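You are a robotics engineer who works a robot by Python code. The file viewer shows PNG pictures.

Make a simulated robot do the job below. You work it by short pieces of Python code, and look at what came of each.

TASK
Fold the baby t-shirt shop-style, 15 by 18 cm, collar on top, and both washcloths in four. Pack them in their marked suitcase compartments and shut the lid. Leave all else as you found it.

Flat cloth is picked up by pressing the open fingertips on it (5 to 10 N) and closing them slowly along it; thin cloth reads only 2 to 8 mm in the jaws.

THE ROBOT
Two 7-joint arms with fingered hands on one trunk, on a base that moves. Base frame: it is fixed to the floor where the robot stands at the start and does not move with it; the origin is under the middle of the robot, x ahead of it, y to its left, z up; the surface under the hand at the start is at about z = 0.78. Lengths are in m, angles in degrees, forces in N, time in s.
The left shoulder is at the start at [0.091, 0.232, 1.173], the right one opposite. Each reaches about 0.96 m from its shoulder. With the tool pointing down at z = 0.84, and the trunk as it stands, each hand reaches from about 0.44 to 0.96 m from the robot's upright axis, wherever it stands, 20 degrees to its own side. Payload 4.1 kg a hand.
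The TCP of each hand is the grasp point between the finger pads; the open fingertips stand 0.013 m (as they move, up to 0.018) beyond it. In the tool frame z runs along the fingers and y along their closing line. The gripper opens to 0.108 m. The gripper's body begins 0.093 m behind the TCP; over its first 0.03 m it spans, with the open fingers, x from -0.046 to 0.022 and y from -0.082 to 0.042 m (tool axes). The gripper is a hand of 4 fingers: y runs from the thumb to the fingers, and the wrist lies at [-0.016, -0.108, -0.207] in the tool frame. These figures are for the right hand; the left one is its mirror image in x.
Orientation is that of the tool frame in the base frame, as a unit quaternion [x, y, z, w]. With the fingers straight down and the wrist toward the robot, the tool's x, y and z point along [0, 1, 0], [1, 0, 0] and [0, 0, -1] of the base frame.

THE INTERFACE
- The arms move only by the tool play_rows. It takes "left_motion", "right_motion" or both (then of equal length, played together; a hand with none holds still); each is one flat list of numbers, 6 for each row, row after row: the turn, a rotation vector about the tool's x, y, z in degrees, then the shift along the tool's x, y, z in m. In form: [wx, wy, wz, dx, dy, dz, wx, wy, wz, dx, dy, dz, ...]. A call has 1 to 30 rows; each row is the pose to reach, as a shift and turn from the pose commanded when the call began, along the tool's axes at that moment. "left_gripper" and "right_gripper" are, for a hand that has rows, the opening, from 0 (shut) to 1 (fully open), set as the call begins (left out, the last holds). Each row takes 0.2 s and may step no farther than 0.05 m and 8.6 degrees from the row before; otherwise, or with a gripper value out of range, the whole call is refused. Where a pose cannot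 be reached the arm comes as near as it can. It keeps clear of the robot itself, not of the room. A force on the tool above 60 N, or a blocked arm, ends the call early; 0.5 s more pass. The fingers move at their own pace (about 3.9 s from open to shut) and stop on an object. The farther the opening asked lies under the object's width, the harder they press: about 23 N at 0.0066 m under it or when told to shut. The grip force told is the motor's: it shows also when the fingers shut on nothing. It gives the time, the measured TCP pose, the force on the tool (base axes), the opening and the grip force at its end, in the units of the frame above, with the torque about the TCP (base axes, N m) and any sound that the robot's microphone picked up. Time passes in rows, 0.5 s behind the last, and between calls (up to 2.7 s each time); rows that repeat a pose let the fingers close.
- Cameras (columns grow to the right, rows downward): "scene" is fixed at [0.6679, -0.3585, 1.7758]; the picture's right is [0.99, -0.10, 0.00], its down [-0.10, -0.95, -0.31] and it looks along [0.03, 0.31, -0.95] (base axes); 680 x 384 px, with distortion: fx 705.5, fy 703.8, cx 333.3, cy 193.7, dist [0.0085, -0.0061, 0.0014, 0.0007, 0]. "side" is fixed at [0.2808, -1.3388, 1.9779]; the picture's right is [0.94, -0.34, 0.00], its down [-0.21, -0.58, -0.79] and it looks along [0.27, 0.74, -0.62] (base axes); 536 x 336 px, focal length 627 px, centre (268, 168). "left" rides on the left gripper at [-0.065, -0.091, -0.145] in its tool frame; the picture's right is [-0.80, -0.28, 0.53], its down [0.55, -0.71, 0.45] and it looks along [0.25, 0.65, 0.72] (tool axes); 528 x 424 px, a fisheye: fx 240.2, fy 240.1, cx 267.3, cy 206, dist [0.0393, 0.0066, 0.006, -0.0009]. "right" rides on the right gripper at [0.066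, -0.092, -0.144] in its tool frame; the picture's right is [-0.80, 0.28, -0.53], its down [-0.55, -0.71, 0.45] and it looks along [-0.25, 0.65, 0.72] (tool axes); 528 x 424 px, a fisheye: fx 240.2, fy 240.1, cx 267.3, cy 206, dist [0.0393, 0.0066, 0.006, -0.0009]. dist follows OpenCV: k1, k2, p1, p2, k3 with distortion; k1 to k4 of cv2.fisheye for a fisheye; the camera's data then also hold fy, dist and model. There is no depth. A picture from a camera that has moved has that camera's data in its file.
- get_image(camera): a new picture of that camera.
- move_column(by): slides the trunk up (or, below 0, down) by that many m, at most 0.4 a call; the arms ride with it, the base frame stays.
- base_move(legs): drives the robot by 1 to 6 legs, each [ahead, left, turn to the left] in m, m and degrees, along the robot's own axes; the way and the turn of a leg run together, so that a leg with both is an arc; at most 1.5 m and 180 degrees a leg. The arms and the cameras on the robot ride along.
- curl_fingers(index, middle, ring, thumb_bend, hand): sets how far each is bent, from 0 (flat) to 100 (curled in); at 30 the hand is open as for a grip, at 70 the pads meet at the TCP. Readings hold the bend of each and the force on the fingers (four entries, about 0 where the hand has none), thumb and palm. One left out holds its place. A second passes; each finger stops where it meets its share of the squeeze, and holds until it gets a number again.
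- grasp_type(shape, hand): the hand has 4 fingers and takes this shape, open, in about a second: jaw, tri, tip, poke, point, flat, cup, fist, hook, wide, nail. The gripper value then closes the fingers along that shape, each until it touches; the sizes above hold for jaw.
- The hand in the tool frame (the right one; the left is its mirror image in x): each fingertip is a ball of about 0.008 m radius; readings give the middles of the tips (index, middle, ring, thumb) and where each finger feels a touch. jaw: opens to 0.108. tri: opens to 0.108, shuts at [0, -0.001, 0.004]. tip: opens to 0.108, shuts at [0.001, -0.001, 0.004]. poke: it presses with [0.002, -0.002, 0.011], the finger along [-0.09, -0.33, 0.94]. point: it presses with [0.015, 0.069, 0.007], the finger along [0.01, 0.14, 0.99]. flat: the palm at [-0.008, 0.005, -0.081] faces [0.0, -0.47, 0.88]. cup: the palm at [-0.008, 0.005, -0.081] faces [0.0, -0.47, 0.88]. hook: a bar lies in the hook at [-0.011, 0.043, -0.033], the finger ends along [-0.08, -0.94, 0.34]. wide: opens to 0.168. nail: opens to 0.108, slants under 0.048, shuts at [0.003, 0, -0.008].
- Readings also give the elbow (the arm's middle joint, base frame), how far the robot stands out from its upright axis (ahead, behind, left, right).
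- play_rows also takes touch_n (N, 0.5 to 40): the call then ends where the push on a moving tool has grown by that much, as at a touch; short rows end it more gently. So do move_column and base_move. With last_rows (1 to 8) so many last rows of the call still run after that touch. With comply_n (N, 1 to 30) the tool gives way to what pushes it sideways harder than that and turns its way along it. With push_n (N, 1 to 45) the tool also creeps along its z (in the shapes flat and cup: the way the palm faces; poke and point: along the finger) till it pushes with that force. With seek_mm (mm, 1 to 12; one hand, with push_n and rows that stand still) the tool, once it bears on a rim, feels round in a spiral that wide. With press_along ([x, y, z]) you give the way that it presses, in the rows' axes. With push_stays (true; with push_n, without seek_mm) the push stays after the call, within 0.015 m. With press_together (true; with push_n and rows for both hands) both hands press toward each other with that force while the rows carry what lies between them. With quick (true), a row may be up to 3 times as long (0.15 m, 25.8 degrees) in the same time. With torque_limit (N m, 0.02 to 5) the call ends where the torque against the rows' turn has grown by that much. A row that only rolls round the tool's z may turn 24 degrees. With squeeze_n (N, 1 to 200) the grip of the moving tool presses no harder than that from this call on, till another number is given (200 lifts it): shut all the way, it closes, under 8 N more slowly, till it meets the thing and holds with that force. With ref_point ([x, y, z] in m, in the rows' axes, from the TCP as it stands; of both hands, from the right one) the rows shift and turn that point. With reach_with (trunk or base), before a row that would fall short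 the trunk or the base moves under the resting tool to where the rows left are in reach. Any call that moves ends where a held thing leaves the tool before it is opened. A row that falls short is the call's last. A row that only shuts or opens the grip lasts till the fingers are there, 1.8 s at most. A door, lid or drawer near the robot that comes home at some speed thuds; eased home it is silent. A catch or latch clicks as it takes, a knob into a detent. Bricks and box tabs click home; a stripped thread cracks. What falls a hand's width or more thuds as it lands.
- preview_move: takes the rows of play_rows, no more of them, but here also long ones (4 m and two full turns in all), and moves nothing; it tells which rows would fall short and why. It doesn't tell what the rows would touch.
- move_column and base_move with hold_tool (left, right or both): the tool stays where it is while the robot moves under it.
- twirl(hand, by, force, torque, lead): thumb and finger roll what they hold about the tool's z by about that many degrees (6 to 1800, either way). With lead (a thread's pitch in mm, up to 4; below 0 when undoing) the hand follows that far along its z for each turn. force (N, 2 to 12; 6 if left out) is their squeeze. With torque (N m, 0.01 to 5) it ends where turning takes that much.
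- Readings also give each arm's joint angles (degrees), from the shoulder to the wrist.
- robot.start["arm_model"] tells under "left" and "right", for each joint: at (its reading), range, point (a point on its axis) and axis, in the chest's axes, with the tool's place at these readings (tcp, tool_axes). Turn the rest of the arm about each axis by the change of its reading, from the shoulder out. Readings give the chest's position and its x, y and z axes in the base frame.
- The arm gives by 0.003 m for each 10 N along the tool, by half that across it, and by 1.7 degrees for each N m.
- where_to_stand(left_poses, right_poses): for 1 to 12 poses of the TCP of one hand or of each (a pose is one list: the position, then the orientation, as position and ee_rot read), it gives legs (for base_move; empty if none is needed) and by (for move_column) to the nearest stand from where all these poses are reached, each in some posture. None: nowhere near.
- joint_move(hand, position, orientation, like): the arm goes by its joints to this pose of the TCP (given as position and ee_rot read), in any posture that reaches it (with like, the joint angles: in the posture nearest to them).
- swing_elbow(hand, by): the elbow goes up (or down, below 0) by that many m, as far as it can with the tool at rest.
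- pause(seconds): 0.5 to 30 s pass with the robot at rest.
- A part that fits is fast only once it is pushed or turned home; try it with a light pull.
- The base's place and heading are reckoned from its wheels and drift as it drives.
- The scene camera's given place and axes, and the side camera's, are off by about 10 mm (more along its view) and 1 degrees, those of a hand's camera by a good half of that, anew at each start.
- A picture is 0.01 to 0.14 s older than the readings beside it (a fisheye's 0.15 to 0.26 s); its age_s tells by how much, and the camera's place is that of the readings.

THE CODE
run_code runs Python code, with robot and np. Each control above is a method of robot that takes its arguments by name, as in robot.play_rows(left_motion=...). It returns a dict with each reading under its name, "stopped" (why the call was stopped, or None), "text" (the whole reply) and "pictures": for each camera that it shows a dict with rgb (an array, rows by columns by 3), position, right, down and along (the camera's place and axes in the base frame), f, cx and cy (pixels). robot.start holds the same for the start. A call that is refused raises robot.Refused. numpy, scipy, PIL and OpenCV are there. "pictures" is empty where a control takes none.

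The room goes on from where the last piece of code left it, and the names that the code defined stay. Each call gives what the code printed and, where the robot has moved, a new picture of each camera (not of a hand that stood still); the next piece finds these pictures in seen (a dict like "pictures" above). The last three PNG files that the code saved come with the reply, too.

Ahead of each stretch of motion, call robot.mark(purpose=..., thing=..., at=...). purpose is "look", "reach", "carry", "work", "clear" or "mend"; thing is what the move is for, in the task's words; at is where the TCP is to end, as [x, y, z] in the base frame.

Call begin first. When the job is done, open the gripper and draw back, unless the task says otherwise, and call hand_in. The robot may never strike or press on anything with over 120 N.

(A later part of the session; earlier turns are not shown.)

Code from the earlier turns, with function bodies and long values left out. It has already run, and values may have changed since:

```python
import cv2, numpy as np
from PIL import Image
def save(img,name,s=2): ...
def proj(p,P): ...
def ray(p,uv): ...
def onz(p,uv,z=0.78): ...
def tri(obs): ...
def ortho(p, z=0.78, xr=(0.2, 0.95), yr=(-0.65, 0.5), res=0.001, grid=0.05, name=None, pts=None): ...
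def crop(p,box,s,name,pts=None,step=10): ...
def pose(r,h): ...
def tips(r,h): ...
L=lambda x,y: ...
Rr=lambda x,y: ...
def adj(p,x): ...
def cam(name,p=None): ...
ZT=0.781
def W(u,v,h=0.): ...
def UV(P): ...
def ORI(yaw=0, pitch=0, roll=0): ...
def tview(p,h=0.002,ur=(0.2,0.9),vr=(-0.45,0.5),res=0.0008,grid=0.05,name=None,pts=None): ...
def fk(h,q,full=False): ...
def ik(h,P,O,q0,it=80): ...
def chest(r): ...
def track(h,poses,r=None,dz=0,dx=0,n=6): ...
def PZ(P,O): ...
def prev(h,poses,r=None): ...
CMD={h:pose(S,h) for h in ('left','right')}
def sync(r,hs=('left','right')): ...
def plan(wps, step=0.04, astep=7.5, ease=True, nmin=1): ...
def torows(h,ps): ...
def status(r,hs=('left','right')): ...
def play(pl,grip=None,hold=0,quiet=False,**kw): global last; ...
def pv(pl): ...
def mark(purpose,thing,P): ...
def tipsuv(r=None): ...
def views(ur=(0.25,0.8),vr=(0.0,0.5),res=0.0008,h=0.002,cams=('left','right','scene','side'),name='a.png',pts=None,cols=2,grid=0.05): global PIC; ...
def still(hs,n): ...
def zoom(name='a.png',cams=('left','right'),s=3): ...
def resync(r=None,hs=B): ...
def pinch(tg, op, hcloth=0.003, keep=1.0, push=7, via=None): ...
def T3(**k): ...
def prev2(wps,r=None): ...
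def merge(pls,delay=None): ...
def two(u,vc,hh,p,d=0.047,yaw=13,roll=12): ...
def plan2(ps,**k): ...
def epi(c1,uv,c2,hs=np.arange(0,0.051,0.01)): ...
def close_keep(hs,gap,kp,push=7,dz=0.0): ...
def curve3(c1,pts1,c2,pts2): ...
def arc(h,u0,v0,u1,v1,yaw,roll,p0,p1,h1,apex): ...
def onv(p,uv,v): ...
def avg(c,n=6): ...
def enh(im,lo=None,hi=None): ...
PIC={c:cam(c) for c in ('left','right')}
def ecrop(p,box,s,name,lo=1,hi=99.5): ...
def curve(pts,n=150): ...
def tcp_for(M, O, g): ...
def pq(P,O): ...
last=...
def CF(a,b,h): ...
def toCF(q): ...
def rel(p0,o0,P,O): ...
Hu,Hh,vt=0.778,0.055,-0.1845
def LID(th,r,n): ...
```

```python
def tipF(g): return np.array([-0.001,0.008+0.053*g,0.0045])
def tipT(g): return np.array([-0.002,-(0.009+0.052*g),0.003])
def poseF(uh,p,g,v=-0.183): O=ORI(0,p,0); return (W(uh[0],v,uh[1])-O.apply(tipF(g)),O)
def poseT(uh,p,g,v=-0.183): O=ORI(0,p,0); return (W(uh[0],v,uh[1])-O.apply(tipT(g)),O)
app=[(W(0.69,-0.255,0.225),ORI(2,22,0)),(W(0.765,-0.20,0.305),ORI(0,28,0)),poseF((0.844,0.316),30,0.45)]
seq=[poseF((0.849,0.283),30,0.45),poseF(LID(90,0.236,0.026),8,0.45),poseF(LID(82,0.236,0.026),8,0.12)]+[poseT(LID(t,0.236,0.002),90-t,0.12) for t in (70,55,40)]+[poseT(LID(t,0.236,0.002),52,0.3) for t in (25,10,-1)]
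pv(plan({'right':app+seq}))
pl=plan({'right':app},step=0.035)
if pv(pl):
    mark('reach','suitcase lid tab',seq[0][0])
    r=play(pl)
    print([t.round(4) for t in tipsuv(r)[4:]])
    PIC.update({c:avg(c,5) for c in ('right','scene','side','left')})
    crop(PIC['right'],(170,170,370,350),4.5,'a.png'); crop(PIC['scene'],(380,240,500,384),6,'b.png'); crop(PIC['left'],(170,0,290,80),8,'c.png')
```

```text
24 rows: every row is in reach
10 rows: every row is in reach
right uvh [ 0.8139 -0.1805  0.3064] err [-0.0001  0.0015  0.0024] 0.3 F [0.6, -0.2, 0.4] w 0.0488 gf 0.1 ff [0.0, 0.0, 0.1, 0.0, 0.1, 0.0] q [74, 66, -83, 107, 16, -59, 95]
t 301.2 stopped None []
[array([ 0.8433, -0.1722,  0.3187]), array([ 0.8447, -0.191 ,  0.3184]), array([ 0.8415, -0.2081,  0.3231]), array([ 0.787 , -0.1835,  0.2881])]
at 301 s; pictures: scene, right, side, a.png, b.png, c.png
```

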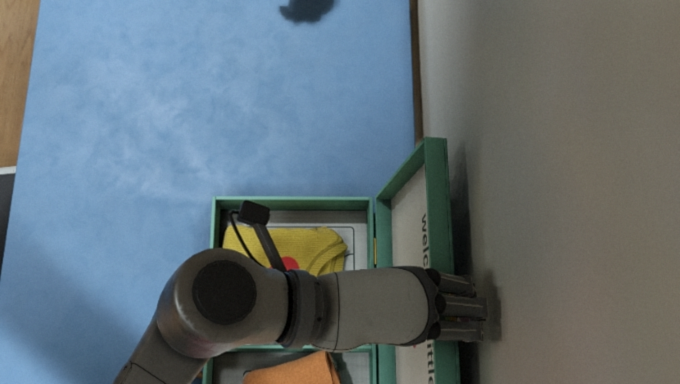

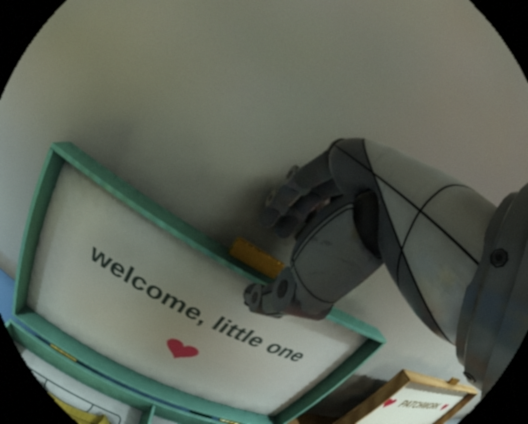

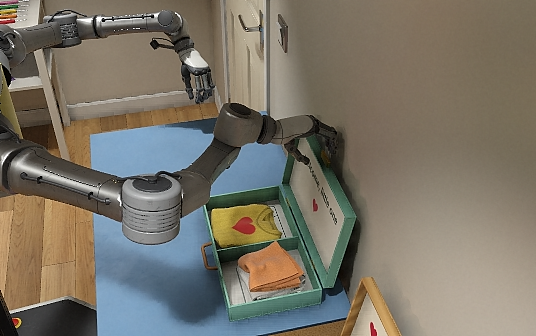

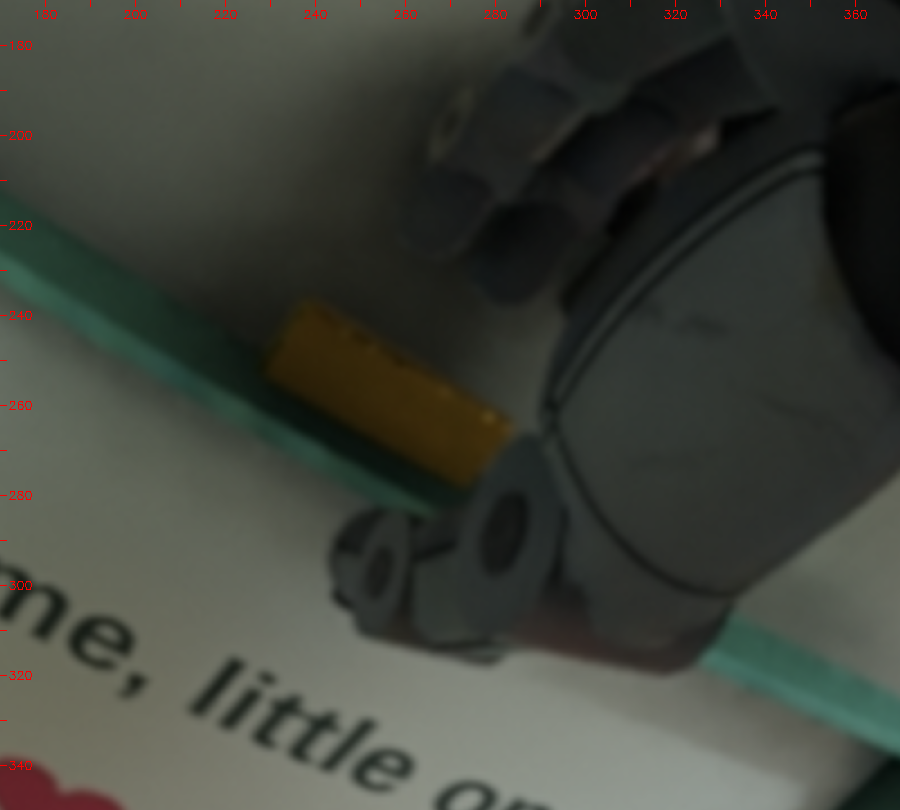

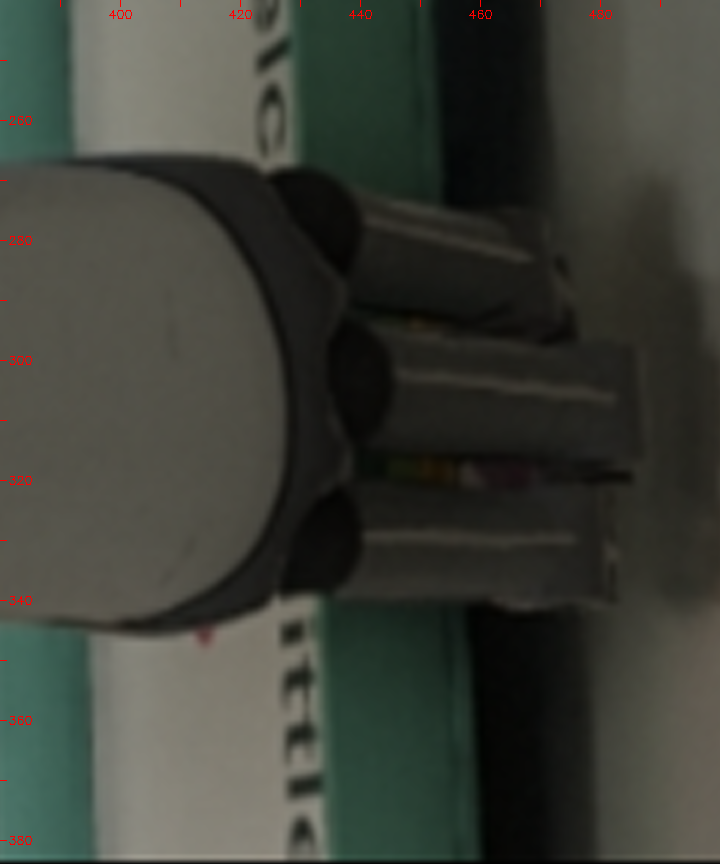

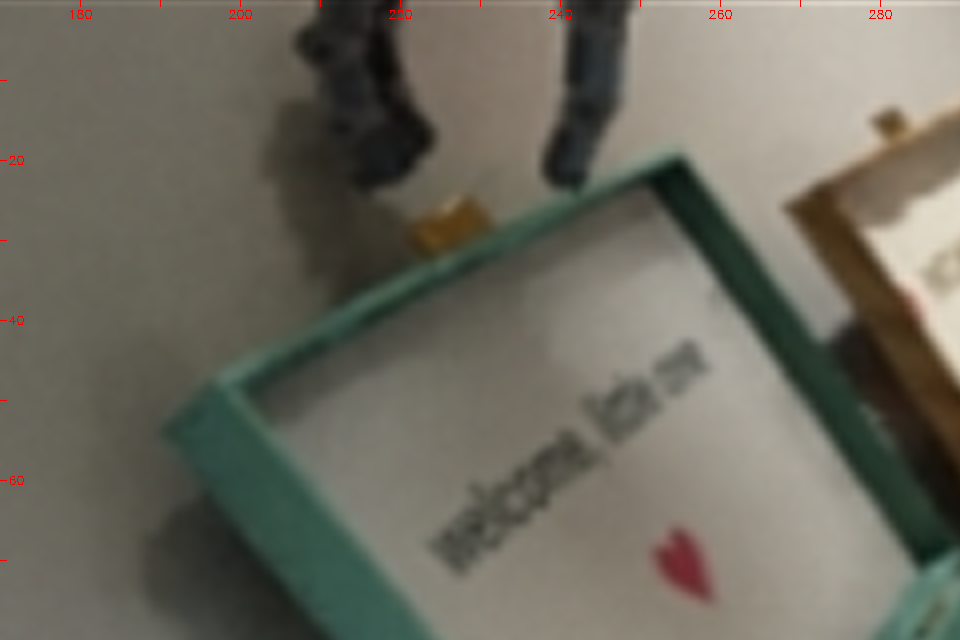

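```python
print('tip left front');T3(right=(236.5,238),scene=(448.5,289.5),side=(321,150))
print('root left');T3(right=(228,252),scene=(444,290.5))
print('tip right front');T3(right=(283.5,265),scene=(450.5,339),side=(326.5,162))
print('rim right');T3(right=(385,341),side=(344.3,218))
print('rim left');T3(right=(52,146),scene=(423.7,136.5),side=(296,117))
print('PIP',[UV(onz(PIC['scene'],(487,305),ZT+h)).round(4) for h in (0.355,0.365,0.375)])
for nm,uh in [('tip',LID(99.8,0.245,0.011)),('tipback',LID(99.8,0.245,0.017)),('root',LID(99.8,0.225,0.011)),('rim',LID(99.8,0.225,0))]:
    print(nm,proj(PIC['right'],W(uh[0],-0.160,uh[1])).round(1))
```

```text
tip left front
[ 0.8322 -0.159   0.2939] [[0.8, 1.9], [-0.6, -1.3], [0.5, -0.3]]
root left
[ 0.8306 -0.1589  0.2805] [[0.1, 0.1], [0.0, -0.1]]
tip right front
[ 0.8316 -0.2072  0.2945] [[1.4, 3.1], [-0.7, -2.4], [1.0, -0.4]]
rim right
[ 0.8191 -0.3768  0.2752] [[-0.1, 3.3], [1.4, -1.3]]
rim left
[0.8169 0.0105 0.2791] [[-1.6, -2.0], [0.2, 1.1], [0.2, 0.3]]
PIP [array([ 0.856 , -0.1854,  0.355 ]), array([ 0.8537, -0.187 ,  0.365 ]), array([ 0.8513, -0.1886,  0.375 ])]
tip [238.6 241.1]
tipback [238.5 238.2]
root [225.  259.7]
rim [224.5 266.3]
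at 301 s; pictures: none, as the robot has not moved
```

```python
pl=plan({'right':[poseF((0.849,0.302),30,0.45,v=-0.1845),poseF((0.8503,0.282),29,0.45,v=-0.1845)]},step=0.012)
r=play(pl,touch_n=7)
print([t.round(4) for t in tipsuv(r)[4:]])
if not r['stopped']:
    mark('work','suitcase lid',poseT(LID(0,0.236,0.003),52,0.3)[0])
    w=[poseF(LID(97.5,0.2345,0.028),24,0.45,v=-0.1845),poseF(LID(94,0.2345,0.027),16,0.45,v=-0.1845),poseF(LID(90,0.2345,0.027),7,0.45,v=-0.1845)]
    r=play(plan({'right':w},step=0.012,astep=5))
    print([t.round(4) for t in tipsuv(r)[4:]], r['right_moment'], r['text'][r['text'].find('right_finger forces'):][:300])
PIC.update({c:avg(c,4) for c in ('right','scene','side','left')})
crop(PIC['right'],(170,170,370,350),4.5,'a.png'); crop(PIC['left'],(170,0,380,150),5,'c.png')
```

```text
right uvh [ 0.8199 -0.1827  0.272 ] err [-0.0003  0.0008  0.0015] 0.6 F [2.1, 0.3, 0.2] w 0.0488 gf 0.0 ff [0.0, 0.0, 0.0, 0.1, 0.1, 0.0] q [72, 64, -84, 104, 12, -57, 98]
t 303.0 stopped None []
[array([ 0.8493, -0.1744,  0.2841]), array([ 0.8508, -0.1932,  0.2839]), array([ 0.8476, -0.2104,  0.2886]), array([ 0.7929, -0.1858,  0.2539])]
right uvh [ 0.7721 -0.1825  0.2918] err [-0.0006  0.0011  0.0017] 0.3 F [0.1, 1.2, -1.3] w 0.0488 gf 0.1 ff [0.1, 0.2, 0.1, 0.1, 0.0, 0.0] q [84, 67, -86, 108, 50, -61, 80]
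t 304.7 stopped None []
[array([ 0.8039, -0.1742,  0.2919]), array([ 0.8052, -0.193 ,  0.2911]), array([ 0.8037, -0.2104,  0.2955]), array([ 0.7403, -0.1855,  0.2852])] [-0.15, -0.22, -0.02] right_finger forces: [0.1, 0.2, 0.1, 0.1, 0.0, 0.0]
right_fingertips: [[0.0083, 0.0316, 0.0039], [-0.0105, 0.0327, 0.0049], [-0.0279, 0.0318, 0.0004], [-0.003, -0.0324, 0.0025]]
right_joint angles: [84.1, 67.4, -86.3, 108.0, 50.1, -61.0, 80.3]
right_elbow: [0.36, -0.503, 1.3]
right joints allow a tu
at 305 s; pictures: scene, right, side, a.png, c.png
```

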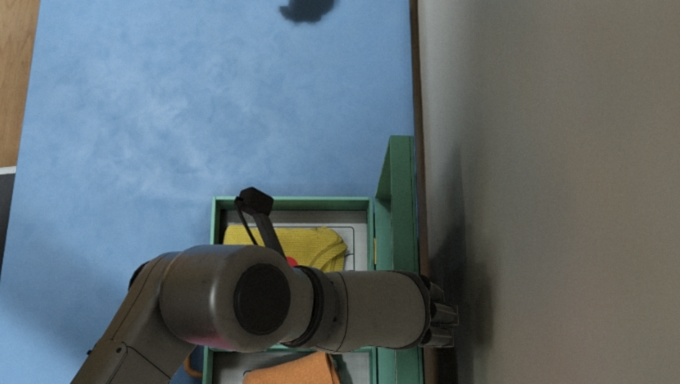

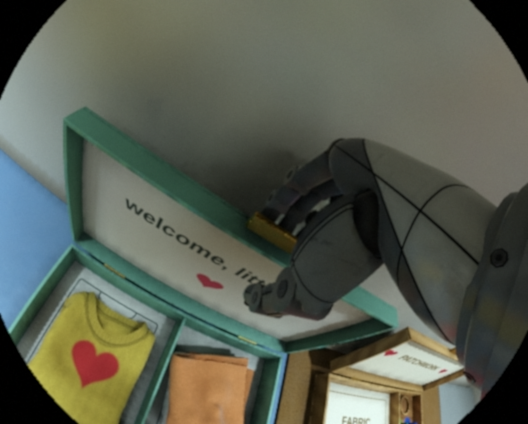

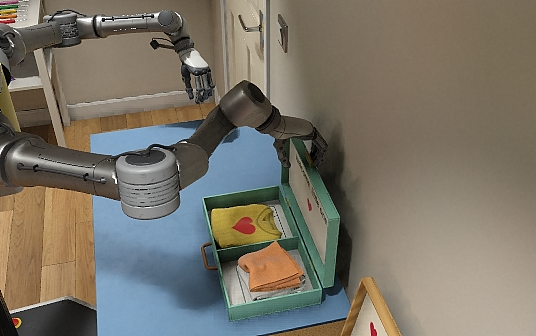

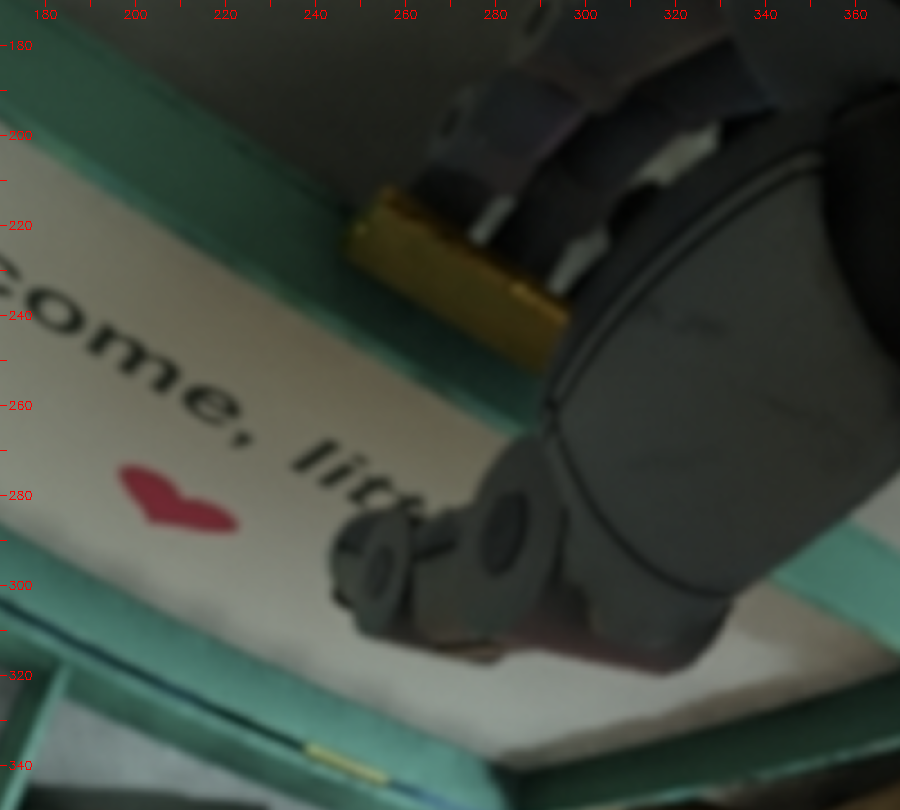

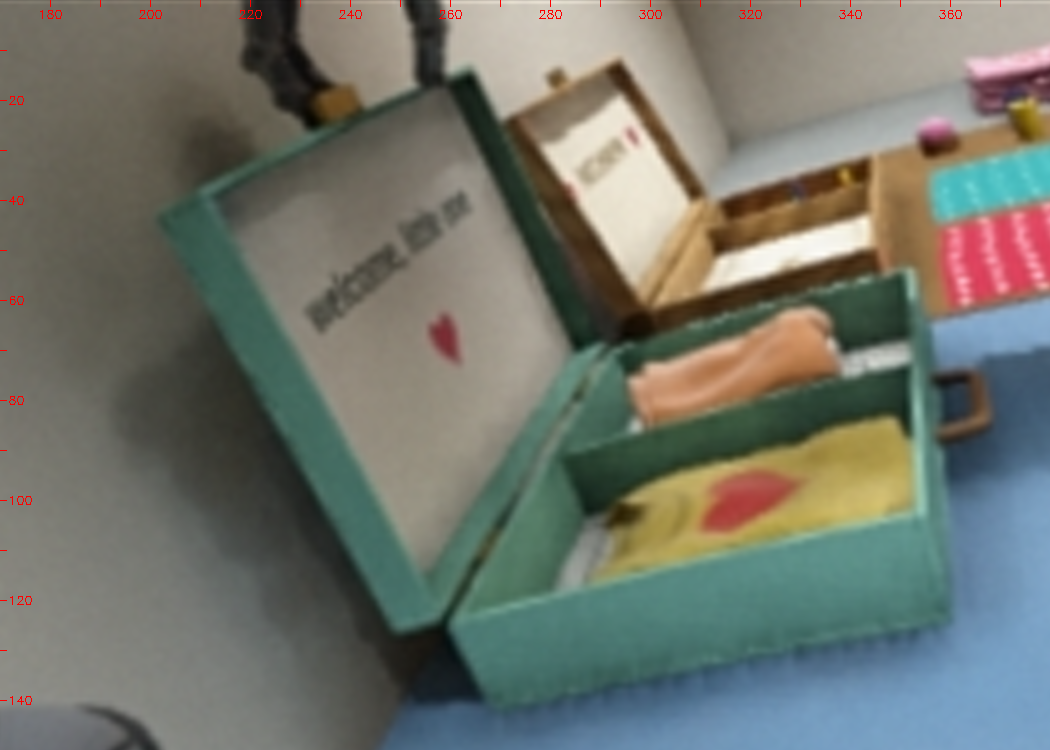

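```python
crop(PIC['side'],(195,100,365,325),4.5,'a.png')
ims=[tview(PIC['right'],0.035,(0.53,0.80),(-0.40,0.03),0.0005,grid=0.05)]
Image.fromarray(np.hstack(ims)).save('b.png')
print('rim left');T3(right=(64,120),scene=(390,135),left=(210,39))
print('outer left');T3(right=(86,107),scene=(412,135.5),left=(201.5,43.5))
print('tab tip left',T3(right=(255,213),left=(232,19.5)))
print('hinge brass',T3(right=(238,336),side=(311,259.5)),T3(right=(255.5,343.5),side=(314.5,269)))
```

```text
rim left
[0.78   0.0108 0.2828] [[-0.9, -3.0], [0.7, 0.8], [1.0, 0.3]]
outer left
[0.8039 0.0101 0.2839] [[-0.7, -2.4], [0.7, 0.7], [0.8, 0.2]]
[ 0.7925 -0.1565  0.3044] [[0.8, -3.7], [1.0, 0.2]]
tab tip left [ 0.79246477 -0.15647776  0.30440546]
[ 0.7805 -0.2827  0.0551] [[-0.4, 0.8], [0.6, -0.2]]
[ 0.7793 -0.3164  0.0571] [[-0.4, 0.9], [0.6, -0.3]]
hinge brass [ 0.78045943 -0.28272698  0.05509088] [ 0.77930578 -0.31643886  0.05705419]
at 305 s; pictures: a.png, b.png
```

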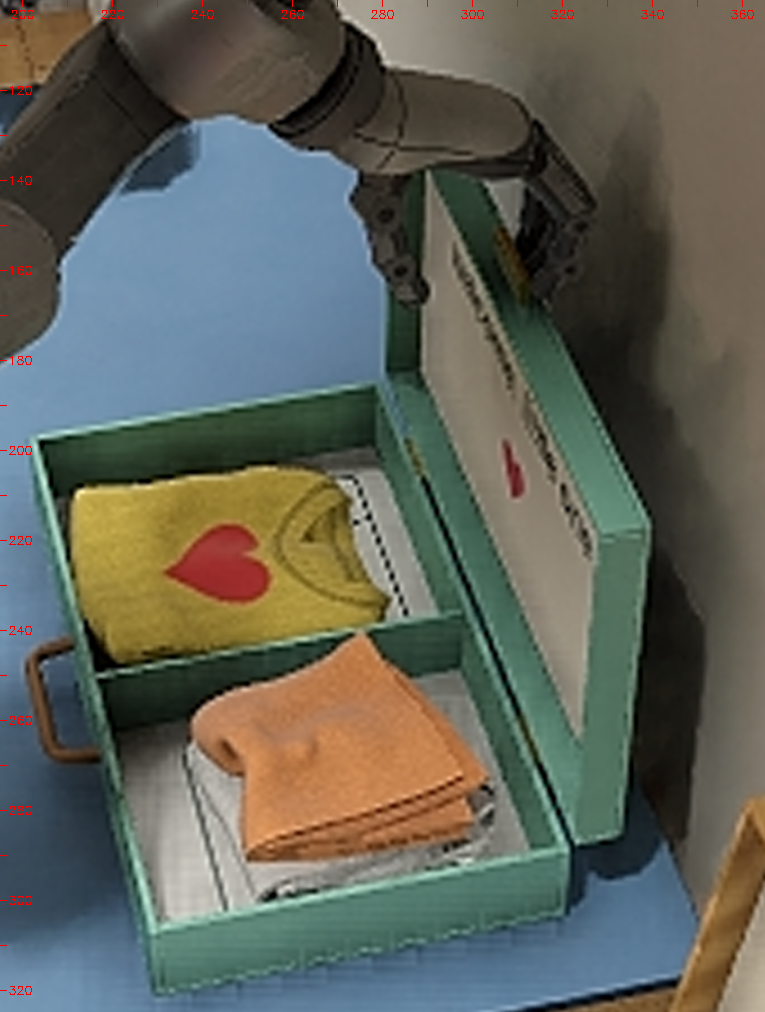

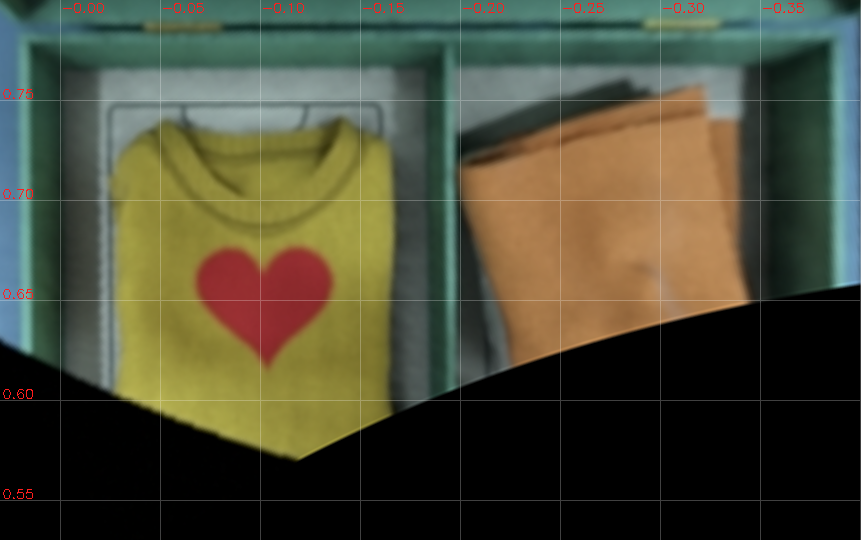

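```python
Hu,Hh=0.7795,0.056; VV=-0.1845
def cor(p): return (p[0]-np.array([0,0,0.0015]),p[1])
rows=[]
for i,(th,p) in enumerate([(89.7,2),(89,0),(88,0.5),(87,1.5),(86,2.5),(84.8,4),(83.5,5.5),(82,7.5)]):
    g=max(0.12,0.45-0.0513*(i+0.7)); rows.append(cor(poseF(LID(th,0.238,0.0255),p,g,v=VV)))
for th in (78.5,74,68.5,63,57.5,52,47,43,41):
    rows.append(cor(poseT(LID(th,0.238,-0.001),90-th,0.12,v=VV)))
pl={'right':rows}
if pv(pl):
    r=play(pl,grip={'right':0.12})
    def toL(t,th): 
        a=np.radians(th); du,dh=t[0]-Hu,t[2]-Hh; return np.array([-du*np.cos(a)+dh*np.sin(a),du*np.sin(a)+dh*np.cos(a)]).round(4)
    print([toL(t,41) for t in tipsuv(r)[4:]], r['text'][r['text'].find('right_finger forces'):][:120])
PIC.update({c:avg(c,4) for c in ('right','scene','side','left')})
crop(PIC['right'],(170,170,370,350),4.5,'a.png'); crop(PIC['left'],(220,0,400,150),5.5,'c.png')
```

```text
17 rows: every row is in reach
right uvh [ 0.6715 -0.1816  0.2716] err [ 0.0642 -0.0062  0.0482] 18.8 F [2.5, -0.2, -1.0] w 0.0133 gf 0.1 ff [0.0, 0.1, 0.1, 0.1, 0.2, 0.0] q [68, 74, -88, 132, 4, -75, 106]
t 307.5 stopped stopped in row 13 (right hand): the held thing left the tool; the commanded pose is now the measured one []
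[array([0.215 , 0.1032]), array([0.2144, 0.1045]), array([0.2191, 0.1063]), array([0.2247, 0.0764])] right_finger forces: [0.0, 0.1, 0.1, 0.1, 0.2, 0.0]
right_fingertips: [[0.0088, 0.0133, 0.0038], [-0.0101, 0.0147, 0.004
at 308 s; pictures: scene, right, side, a.png, c.png
```

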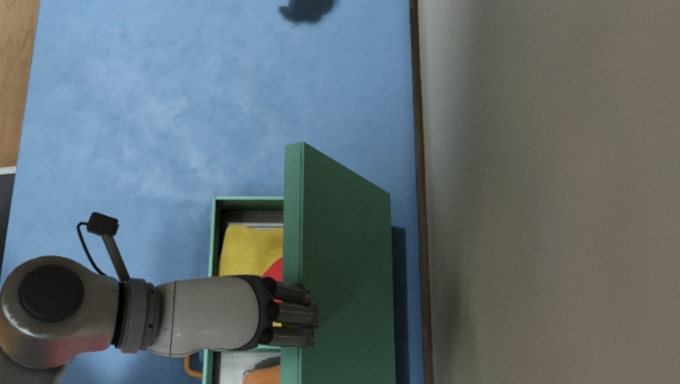

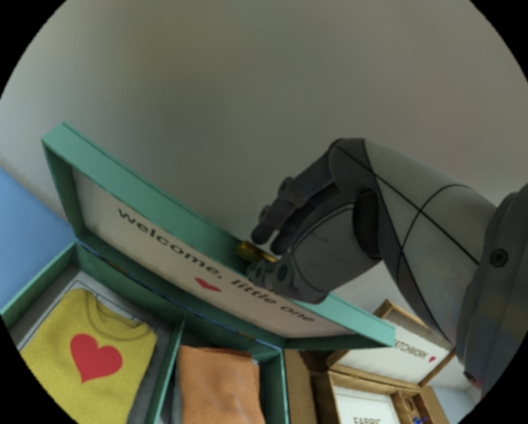

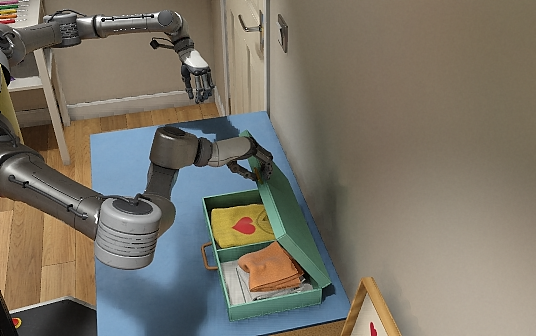

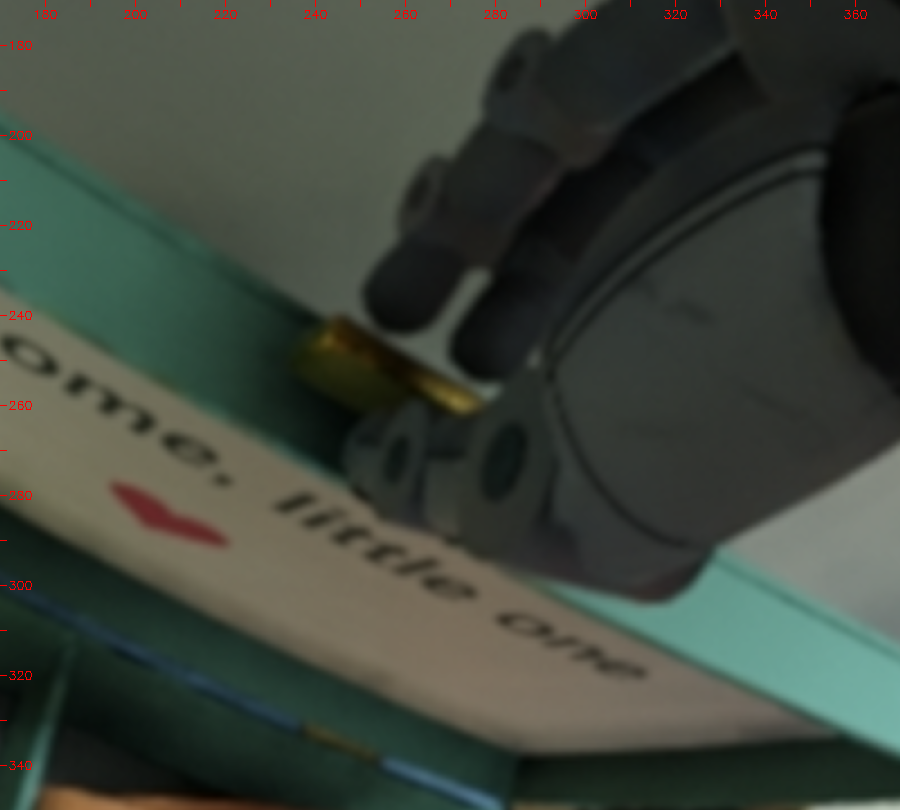

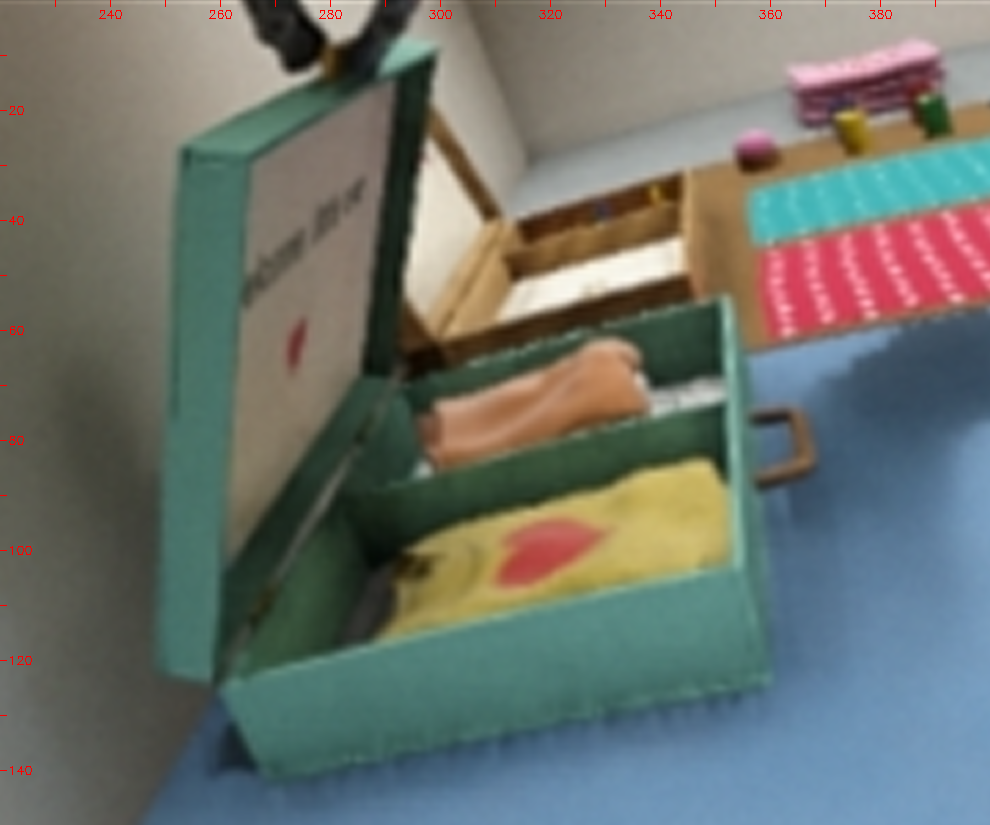

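```python
import inspect
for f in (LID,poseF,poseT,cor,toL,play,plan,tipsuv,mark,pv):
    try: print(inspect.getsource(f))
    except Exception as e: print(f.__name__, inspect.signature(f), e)
print(CMD['right'], UV(CMD['right'][0]))
print(type(last), list(last.keys()) if isinstance(last,dict) else '')
ims={c:robot.get_image(camera=c) for c in ('scene','side','left','right')}
print({c:list(ims[c].keys())[:30] for c in ['scene']})
```

```text
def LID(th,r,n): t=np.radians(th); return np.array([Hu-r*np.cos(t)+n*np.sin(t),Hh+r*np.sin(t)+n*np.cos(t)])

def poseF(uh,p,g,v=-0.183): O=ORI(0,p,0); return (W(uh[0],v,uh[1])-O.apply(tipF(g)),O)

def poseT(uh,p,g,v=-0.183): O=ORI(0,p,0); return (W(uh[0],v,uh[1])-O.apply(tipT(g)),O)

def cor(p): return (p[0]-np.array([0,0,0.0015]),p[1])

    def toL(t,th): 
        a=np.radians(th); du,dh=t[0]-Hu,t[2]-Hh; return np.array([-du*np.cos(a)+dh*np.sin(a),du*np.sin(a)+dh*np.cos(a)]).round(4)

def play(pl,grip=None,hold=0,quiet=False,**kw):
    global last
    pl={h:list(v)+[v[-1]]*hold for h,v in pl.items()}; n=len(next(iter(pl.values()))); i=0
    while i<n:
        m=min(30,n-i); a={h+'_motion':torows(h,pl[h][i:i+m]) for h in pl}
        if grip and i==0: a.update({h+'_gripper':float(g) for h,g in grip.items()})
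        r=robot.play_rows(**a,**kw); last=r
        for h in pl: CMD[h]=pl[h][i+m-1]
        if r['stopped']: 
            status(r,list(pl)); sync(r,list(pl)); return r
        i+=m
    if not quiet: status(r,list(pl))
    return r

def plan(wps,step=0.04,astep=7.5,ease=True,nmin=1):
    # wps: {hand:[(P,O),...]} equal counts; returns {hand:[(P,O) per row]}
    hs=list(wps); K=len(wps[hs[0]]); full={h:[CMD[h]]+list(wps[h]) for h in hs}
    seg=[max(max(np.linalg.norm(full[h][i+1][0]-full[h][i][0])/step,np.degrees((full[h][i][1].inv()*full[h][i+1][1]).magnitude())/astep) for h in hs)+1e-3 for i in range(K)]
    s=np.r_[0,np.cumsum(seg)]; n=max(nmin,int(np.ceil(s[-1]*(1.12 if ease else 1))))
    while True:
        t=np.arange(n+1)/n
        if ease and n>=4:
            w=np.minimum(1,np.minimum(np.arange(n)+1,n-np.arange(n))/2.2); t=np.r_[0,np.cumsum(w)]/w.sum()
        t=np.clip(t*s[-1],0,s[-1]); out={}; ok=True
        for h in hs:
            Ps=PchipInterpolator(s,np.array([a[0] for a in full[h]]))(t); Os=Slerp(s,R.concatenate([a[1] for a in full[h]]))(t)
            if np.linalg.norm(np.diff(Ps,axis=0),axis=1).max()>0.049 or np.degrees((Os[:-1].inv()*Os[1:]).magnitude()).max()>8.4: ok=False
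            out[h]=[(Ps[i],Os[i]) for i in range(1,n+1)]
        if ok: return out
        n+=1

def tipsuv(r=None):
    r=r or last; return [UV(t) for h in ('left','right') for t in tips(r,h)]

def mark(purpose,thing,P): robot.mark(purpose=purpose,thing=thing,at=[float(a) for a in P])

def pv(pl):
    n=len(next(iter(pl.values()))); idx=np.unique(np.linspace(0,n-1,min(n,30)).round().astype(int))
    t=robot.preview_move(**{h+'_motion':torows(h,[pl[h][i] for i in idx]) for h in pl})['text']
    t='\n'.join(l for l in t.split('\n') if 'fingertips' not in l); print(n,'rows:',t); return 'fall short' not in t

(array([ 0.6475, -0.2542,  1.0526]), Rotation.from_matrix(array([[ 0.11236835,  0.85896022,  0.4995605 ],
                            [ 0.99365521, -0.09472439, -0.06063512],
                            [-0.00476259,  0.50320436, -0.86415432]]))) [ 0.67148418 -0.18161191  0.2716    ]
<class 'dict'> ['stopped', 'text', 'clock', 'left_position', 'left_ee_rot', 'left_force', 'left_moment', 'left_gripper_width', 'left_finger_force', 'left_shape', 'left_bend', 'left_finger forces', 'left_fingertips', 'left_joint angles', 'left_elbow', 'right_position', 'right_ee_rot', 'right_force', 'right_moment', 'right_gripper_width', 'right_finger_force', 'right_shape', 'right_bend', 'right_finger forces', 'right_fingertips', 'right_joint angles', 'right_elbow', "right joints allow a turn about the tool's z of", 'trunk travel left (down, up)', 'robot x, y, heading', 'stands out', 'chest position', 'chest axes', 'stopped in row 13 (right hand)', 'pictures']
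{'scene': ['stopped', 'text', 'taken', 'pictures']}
at 308 s; pictures: none, as the robot has not moved
```

```python
print(last['text'][:2500])
T=tipsuv(last)[4:]
for t in T: print(np.round(t,4), toL(t,60))
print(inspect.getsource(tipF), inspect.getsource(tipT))
for th in (60,57,50,41,35,20,10,0):
    p=min(90-th,52)
    P,O=cor(poseT(LID(th,0.238,-0.001),p,0.12,v=VV)); print(th,p,UV(P).round(4))
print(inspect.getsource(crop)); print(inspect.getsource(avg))
for c,box,s in (('left',(220,0,400,150),5),('side',(150,40,450,260),3),('right',(100,60,440,360),3)):
    p=avg(c,3); crop(p,box,s,'st_'+c+'.png')
```

```text
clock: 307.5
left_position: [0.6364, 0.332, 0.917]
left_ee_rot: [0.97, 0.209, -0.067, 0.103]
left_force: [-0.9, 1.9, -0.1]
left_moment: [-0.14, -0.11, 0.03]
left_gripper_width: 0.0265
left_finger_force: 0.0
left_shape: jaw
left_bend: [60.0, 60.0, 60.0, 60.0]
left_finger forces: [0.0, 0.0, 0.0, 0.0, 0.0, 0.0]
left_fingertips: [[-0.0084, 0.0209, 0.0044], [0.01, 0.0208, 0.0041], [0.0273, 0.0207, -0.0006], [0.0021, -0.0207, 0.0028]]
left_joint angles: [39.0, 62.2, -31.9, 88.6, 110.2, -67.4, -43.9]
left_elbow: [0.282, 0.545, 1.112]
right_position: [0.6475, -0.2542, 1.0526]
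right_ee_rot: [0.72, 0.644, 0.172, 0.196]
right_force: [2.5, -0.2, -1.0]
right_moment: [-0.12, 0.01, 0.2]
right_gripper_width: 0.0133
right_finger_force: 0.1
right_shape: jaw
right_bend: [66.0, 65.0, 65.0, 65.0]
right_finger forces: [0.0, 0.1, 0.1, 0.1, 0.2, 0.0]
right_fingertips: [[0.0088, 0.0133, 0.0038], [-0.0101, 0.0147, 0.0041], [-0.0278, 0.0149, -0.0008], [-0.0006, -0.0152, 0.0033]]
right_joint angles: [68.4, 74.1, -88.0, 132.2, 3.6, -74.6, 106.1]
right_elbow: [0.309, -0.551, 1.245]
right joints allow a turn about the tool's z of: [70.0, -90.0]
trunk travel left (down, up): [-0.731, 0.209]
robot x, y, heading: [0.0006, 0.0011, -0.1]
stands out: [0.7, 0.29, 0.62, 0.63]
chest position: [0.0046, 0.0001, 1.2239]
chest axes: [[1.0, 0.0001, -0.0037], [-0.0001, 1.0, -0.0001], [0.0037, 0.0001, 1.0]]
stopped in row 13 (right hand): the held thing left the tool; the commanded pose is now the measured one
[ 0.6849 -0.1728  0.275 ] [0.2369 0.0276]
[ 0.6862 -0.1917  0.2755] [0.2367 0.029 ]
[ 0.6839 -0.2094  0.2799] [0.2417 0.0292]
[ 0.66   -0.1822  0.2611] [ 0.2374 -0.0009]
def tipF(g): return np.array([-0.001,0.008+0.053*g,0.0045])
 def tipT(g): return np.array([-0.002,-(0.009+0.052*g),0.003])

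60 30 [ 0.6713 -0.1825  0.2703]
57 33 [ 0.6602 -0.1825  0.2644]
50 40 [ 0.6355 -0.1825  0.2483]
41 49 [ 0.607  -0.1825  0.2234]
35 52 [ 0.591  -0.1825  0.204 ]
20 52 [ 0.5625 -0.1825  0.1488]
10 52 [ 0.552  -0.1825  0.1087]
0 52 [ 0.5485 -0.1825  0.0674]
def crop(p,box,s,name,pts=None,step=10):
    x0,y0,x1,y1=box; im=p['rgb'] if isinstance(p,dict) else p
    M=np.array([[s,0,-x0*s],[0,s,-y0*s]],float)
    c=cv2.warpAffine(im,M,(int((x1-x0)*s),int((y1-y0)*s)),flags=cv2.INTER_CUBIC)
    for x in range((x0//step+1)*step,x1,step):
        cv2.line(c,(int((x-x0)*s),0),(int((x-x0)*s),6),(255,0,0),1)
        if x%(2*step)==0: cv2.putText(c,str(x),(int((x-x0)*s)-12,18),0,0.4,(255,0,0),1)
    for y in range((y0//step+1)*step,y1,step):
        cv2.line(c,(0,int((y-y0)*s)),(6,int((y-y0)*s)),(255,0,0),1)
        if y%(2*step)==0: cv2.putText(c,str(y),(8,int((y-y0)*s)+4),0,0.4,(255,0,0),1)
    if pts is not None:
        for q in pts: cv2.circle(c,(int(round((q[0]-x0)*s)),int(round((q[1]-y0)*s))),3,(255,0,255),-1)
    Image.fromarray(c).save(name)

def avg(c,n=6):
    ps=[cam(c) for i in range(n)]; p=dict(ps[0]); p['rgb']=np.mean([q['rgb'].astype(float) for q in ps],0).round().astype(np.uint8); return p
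at 308 s; pictures: st_left.png, st_side.png, st_right.png
```

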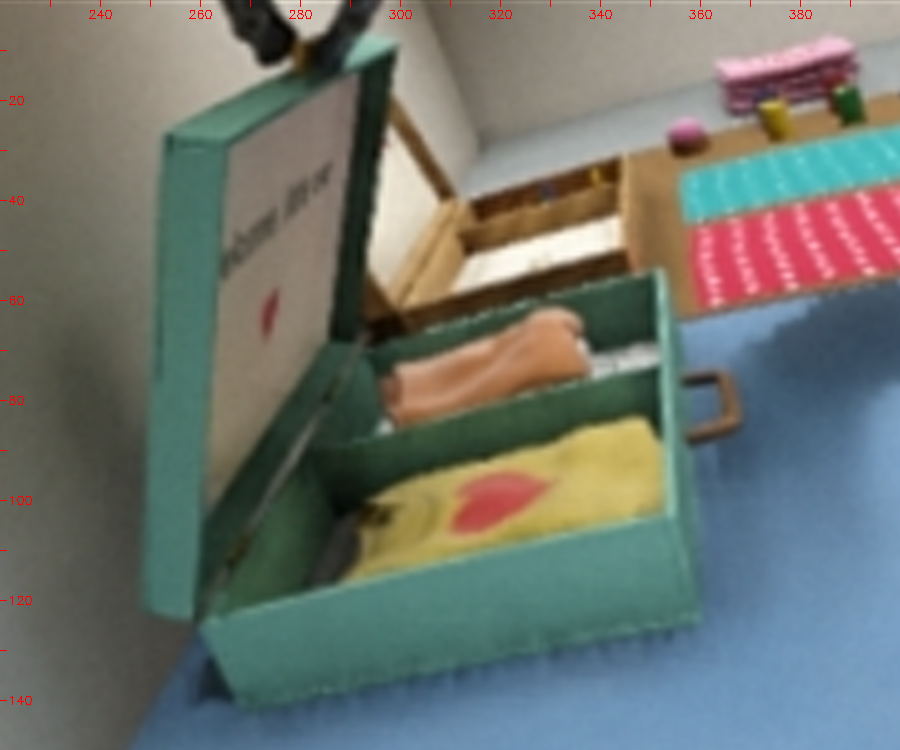

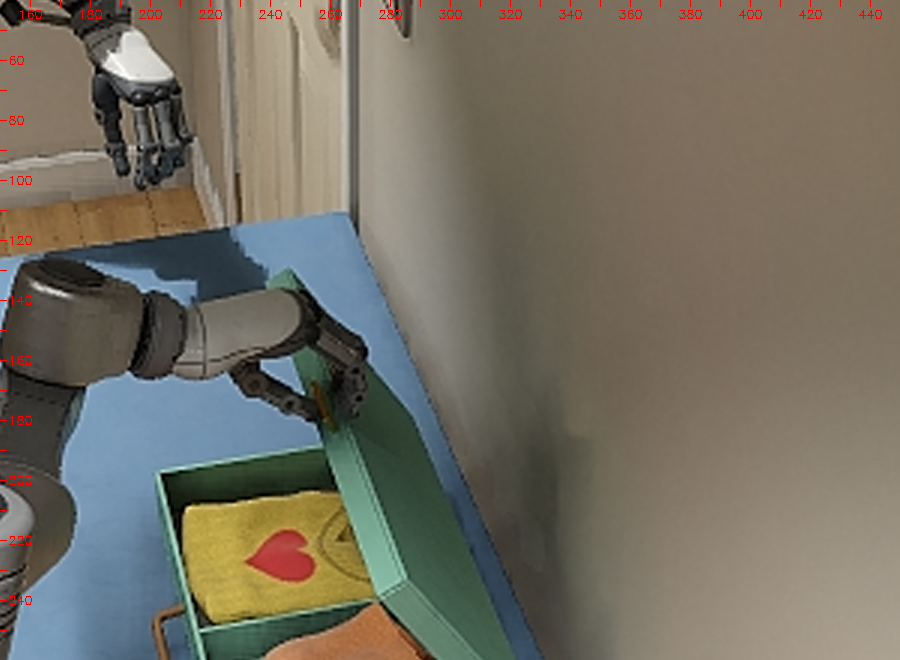

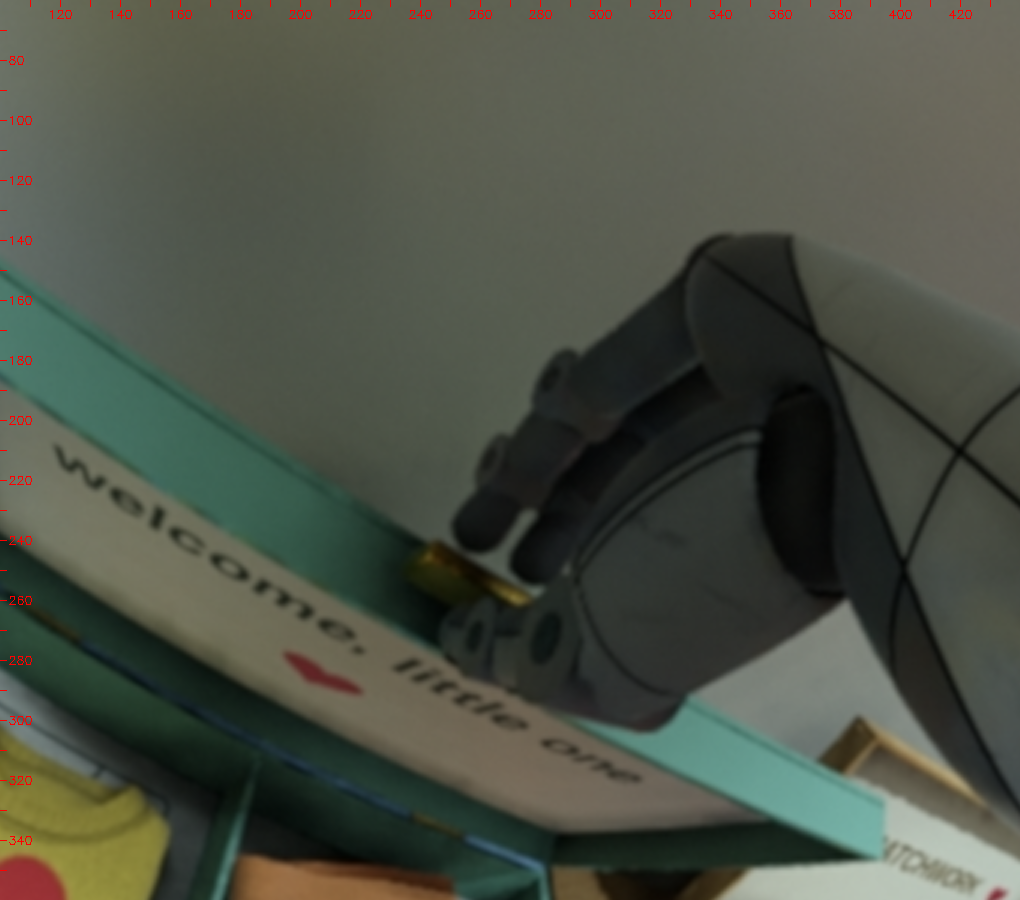

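```python
ths=[58.5,56,52.5,48.5,44.5,40.5,36.5,32.5,28.5,24.5,20.5,16.5,13,10,7.5,5.5,4,2.8,1.8,1.0,0.3,-0.2]
rows=[]
for i,th in enumerate(ths):
    g=min(0.35,0.12+0.05*(i+1))
    a=90-th; p=a if a<44 else 52-8*np.exp(-(a-44)/8)
    rows.append(poseT(LID(th,0.238,-0.001),p,g,v=-0.1835))
pl={'right':rows}
ok=pv(pl)
if ok:
    mark('work','suitcase lid',rows[-1][0])
    r=play(pl,grip={'right':0.35})
    print(r['text'][-600:])
    for t in tipsuv(r)[4:]: print(np.round(t,4))
    for c,box,s in (('left',(220,0,400,150),5),('side',(100,120,330,320),4),('right',(60,100,460,400),2.5)):
        p=avg(c,3); crop(p,box,s,'st_'+c+'.png')
```

```text
22 rows: every row is in reach
right uvh [ 0.5559 -0.181   0.0769] err [ 0.0001  0.0005 -0.0005] 0.2 F [2.1, -0.5, 1.4] w 0.0385 gf 0.0 ff [0.1, 0.0, 0.0, 0.1, 0.1, 0.0] q [39, 57, -102, 116, -53, -94, 125]
t 312.4 stopped None []

right_finger forces: [0.1, 0.0, 0.0, 0.1, 0.1, 0.0]
right_fingertips: [[0.0084, 0.0269, 0.0033], [-0.0098, 0.0259, 0.0039], [-0.0279, 0.0269, -0.0001], [-0.0016, -0.0267, 0.0028]]
right_joint angles: [39.3, 57.4, -102.2, 115.6, -53.1, -94.4, 125.2]
right_elbow: [0.276, -0.524, 1.06]
right joints allow a turn about the tool's z of: [150.0, -130.0]
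trunk travel left (down, up): [-0.731, 0.209]
robot x, y, heading: [0.0006, 0.0011, -0.1]
stands out: [0.7, 0.29, 0.62, 0.6]
chest position: [0.0043, 0.0005, 1.2238]
chest axes: [[1.0, 0.0001, -0.0035], [-0.0001, 1.0, -0.0004], [0.0035, 0.0004, 1.0]]
[ 0.5751 -0.1725  0.096 ]
[ 0.575  -0.1907  0.0949]
[ 0.5725 -0.2088  0.0982]
[ 0.5417 -0.1827  0.0542]
at 312 s; pictures: scene, right, side, st_left.png, st_side.png, st_right.png
```

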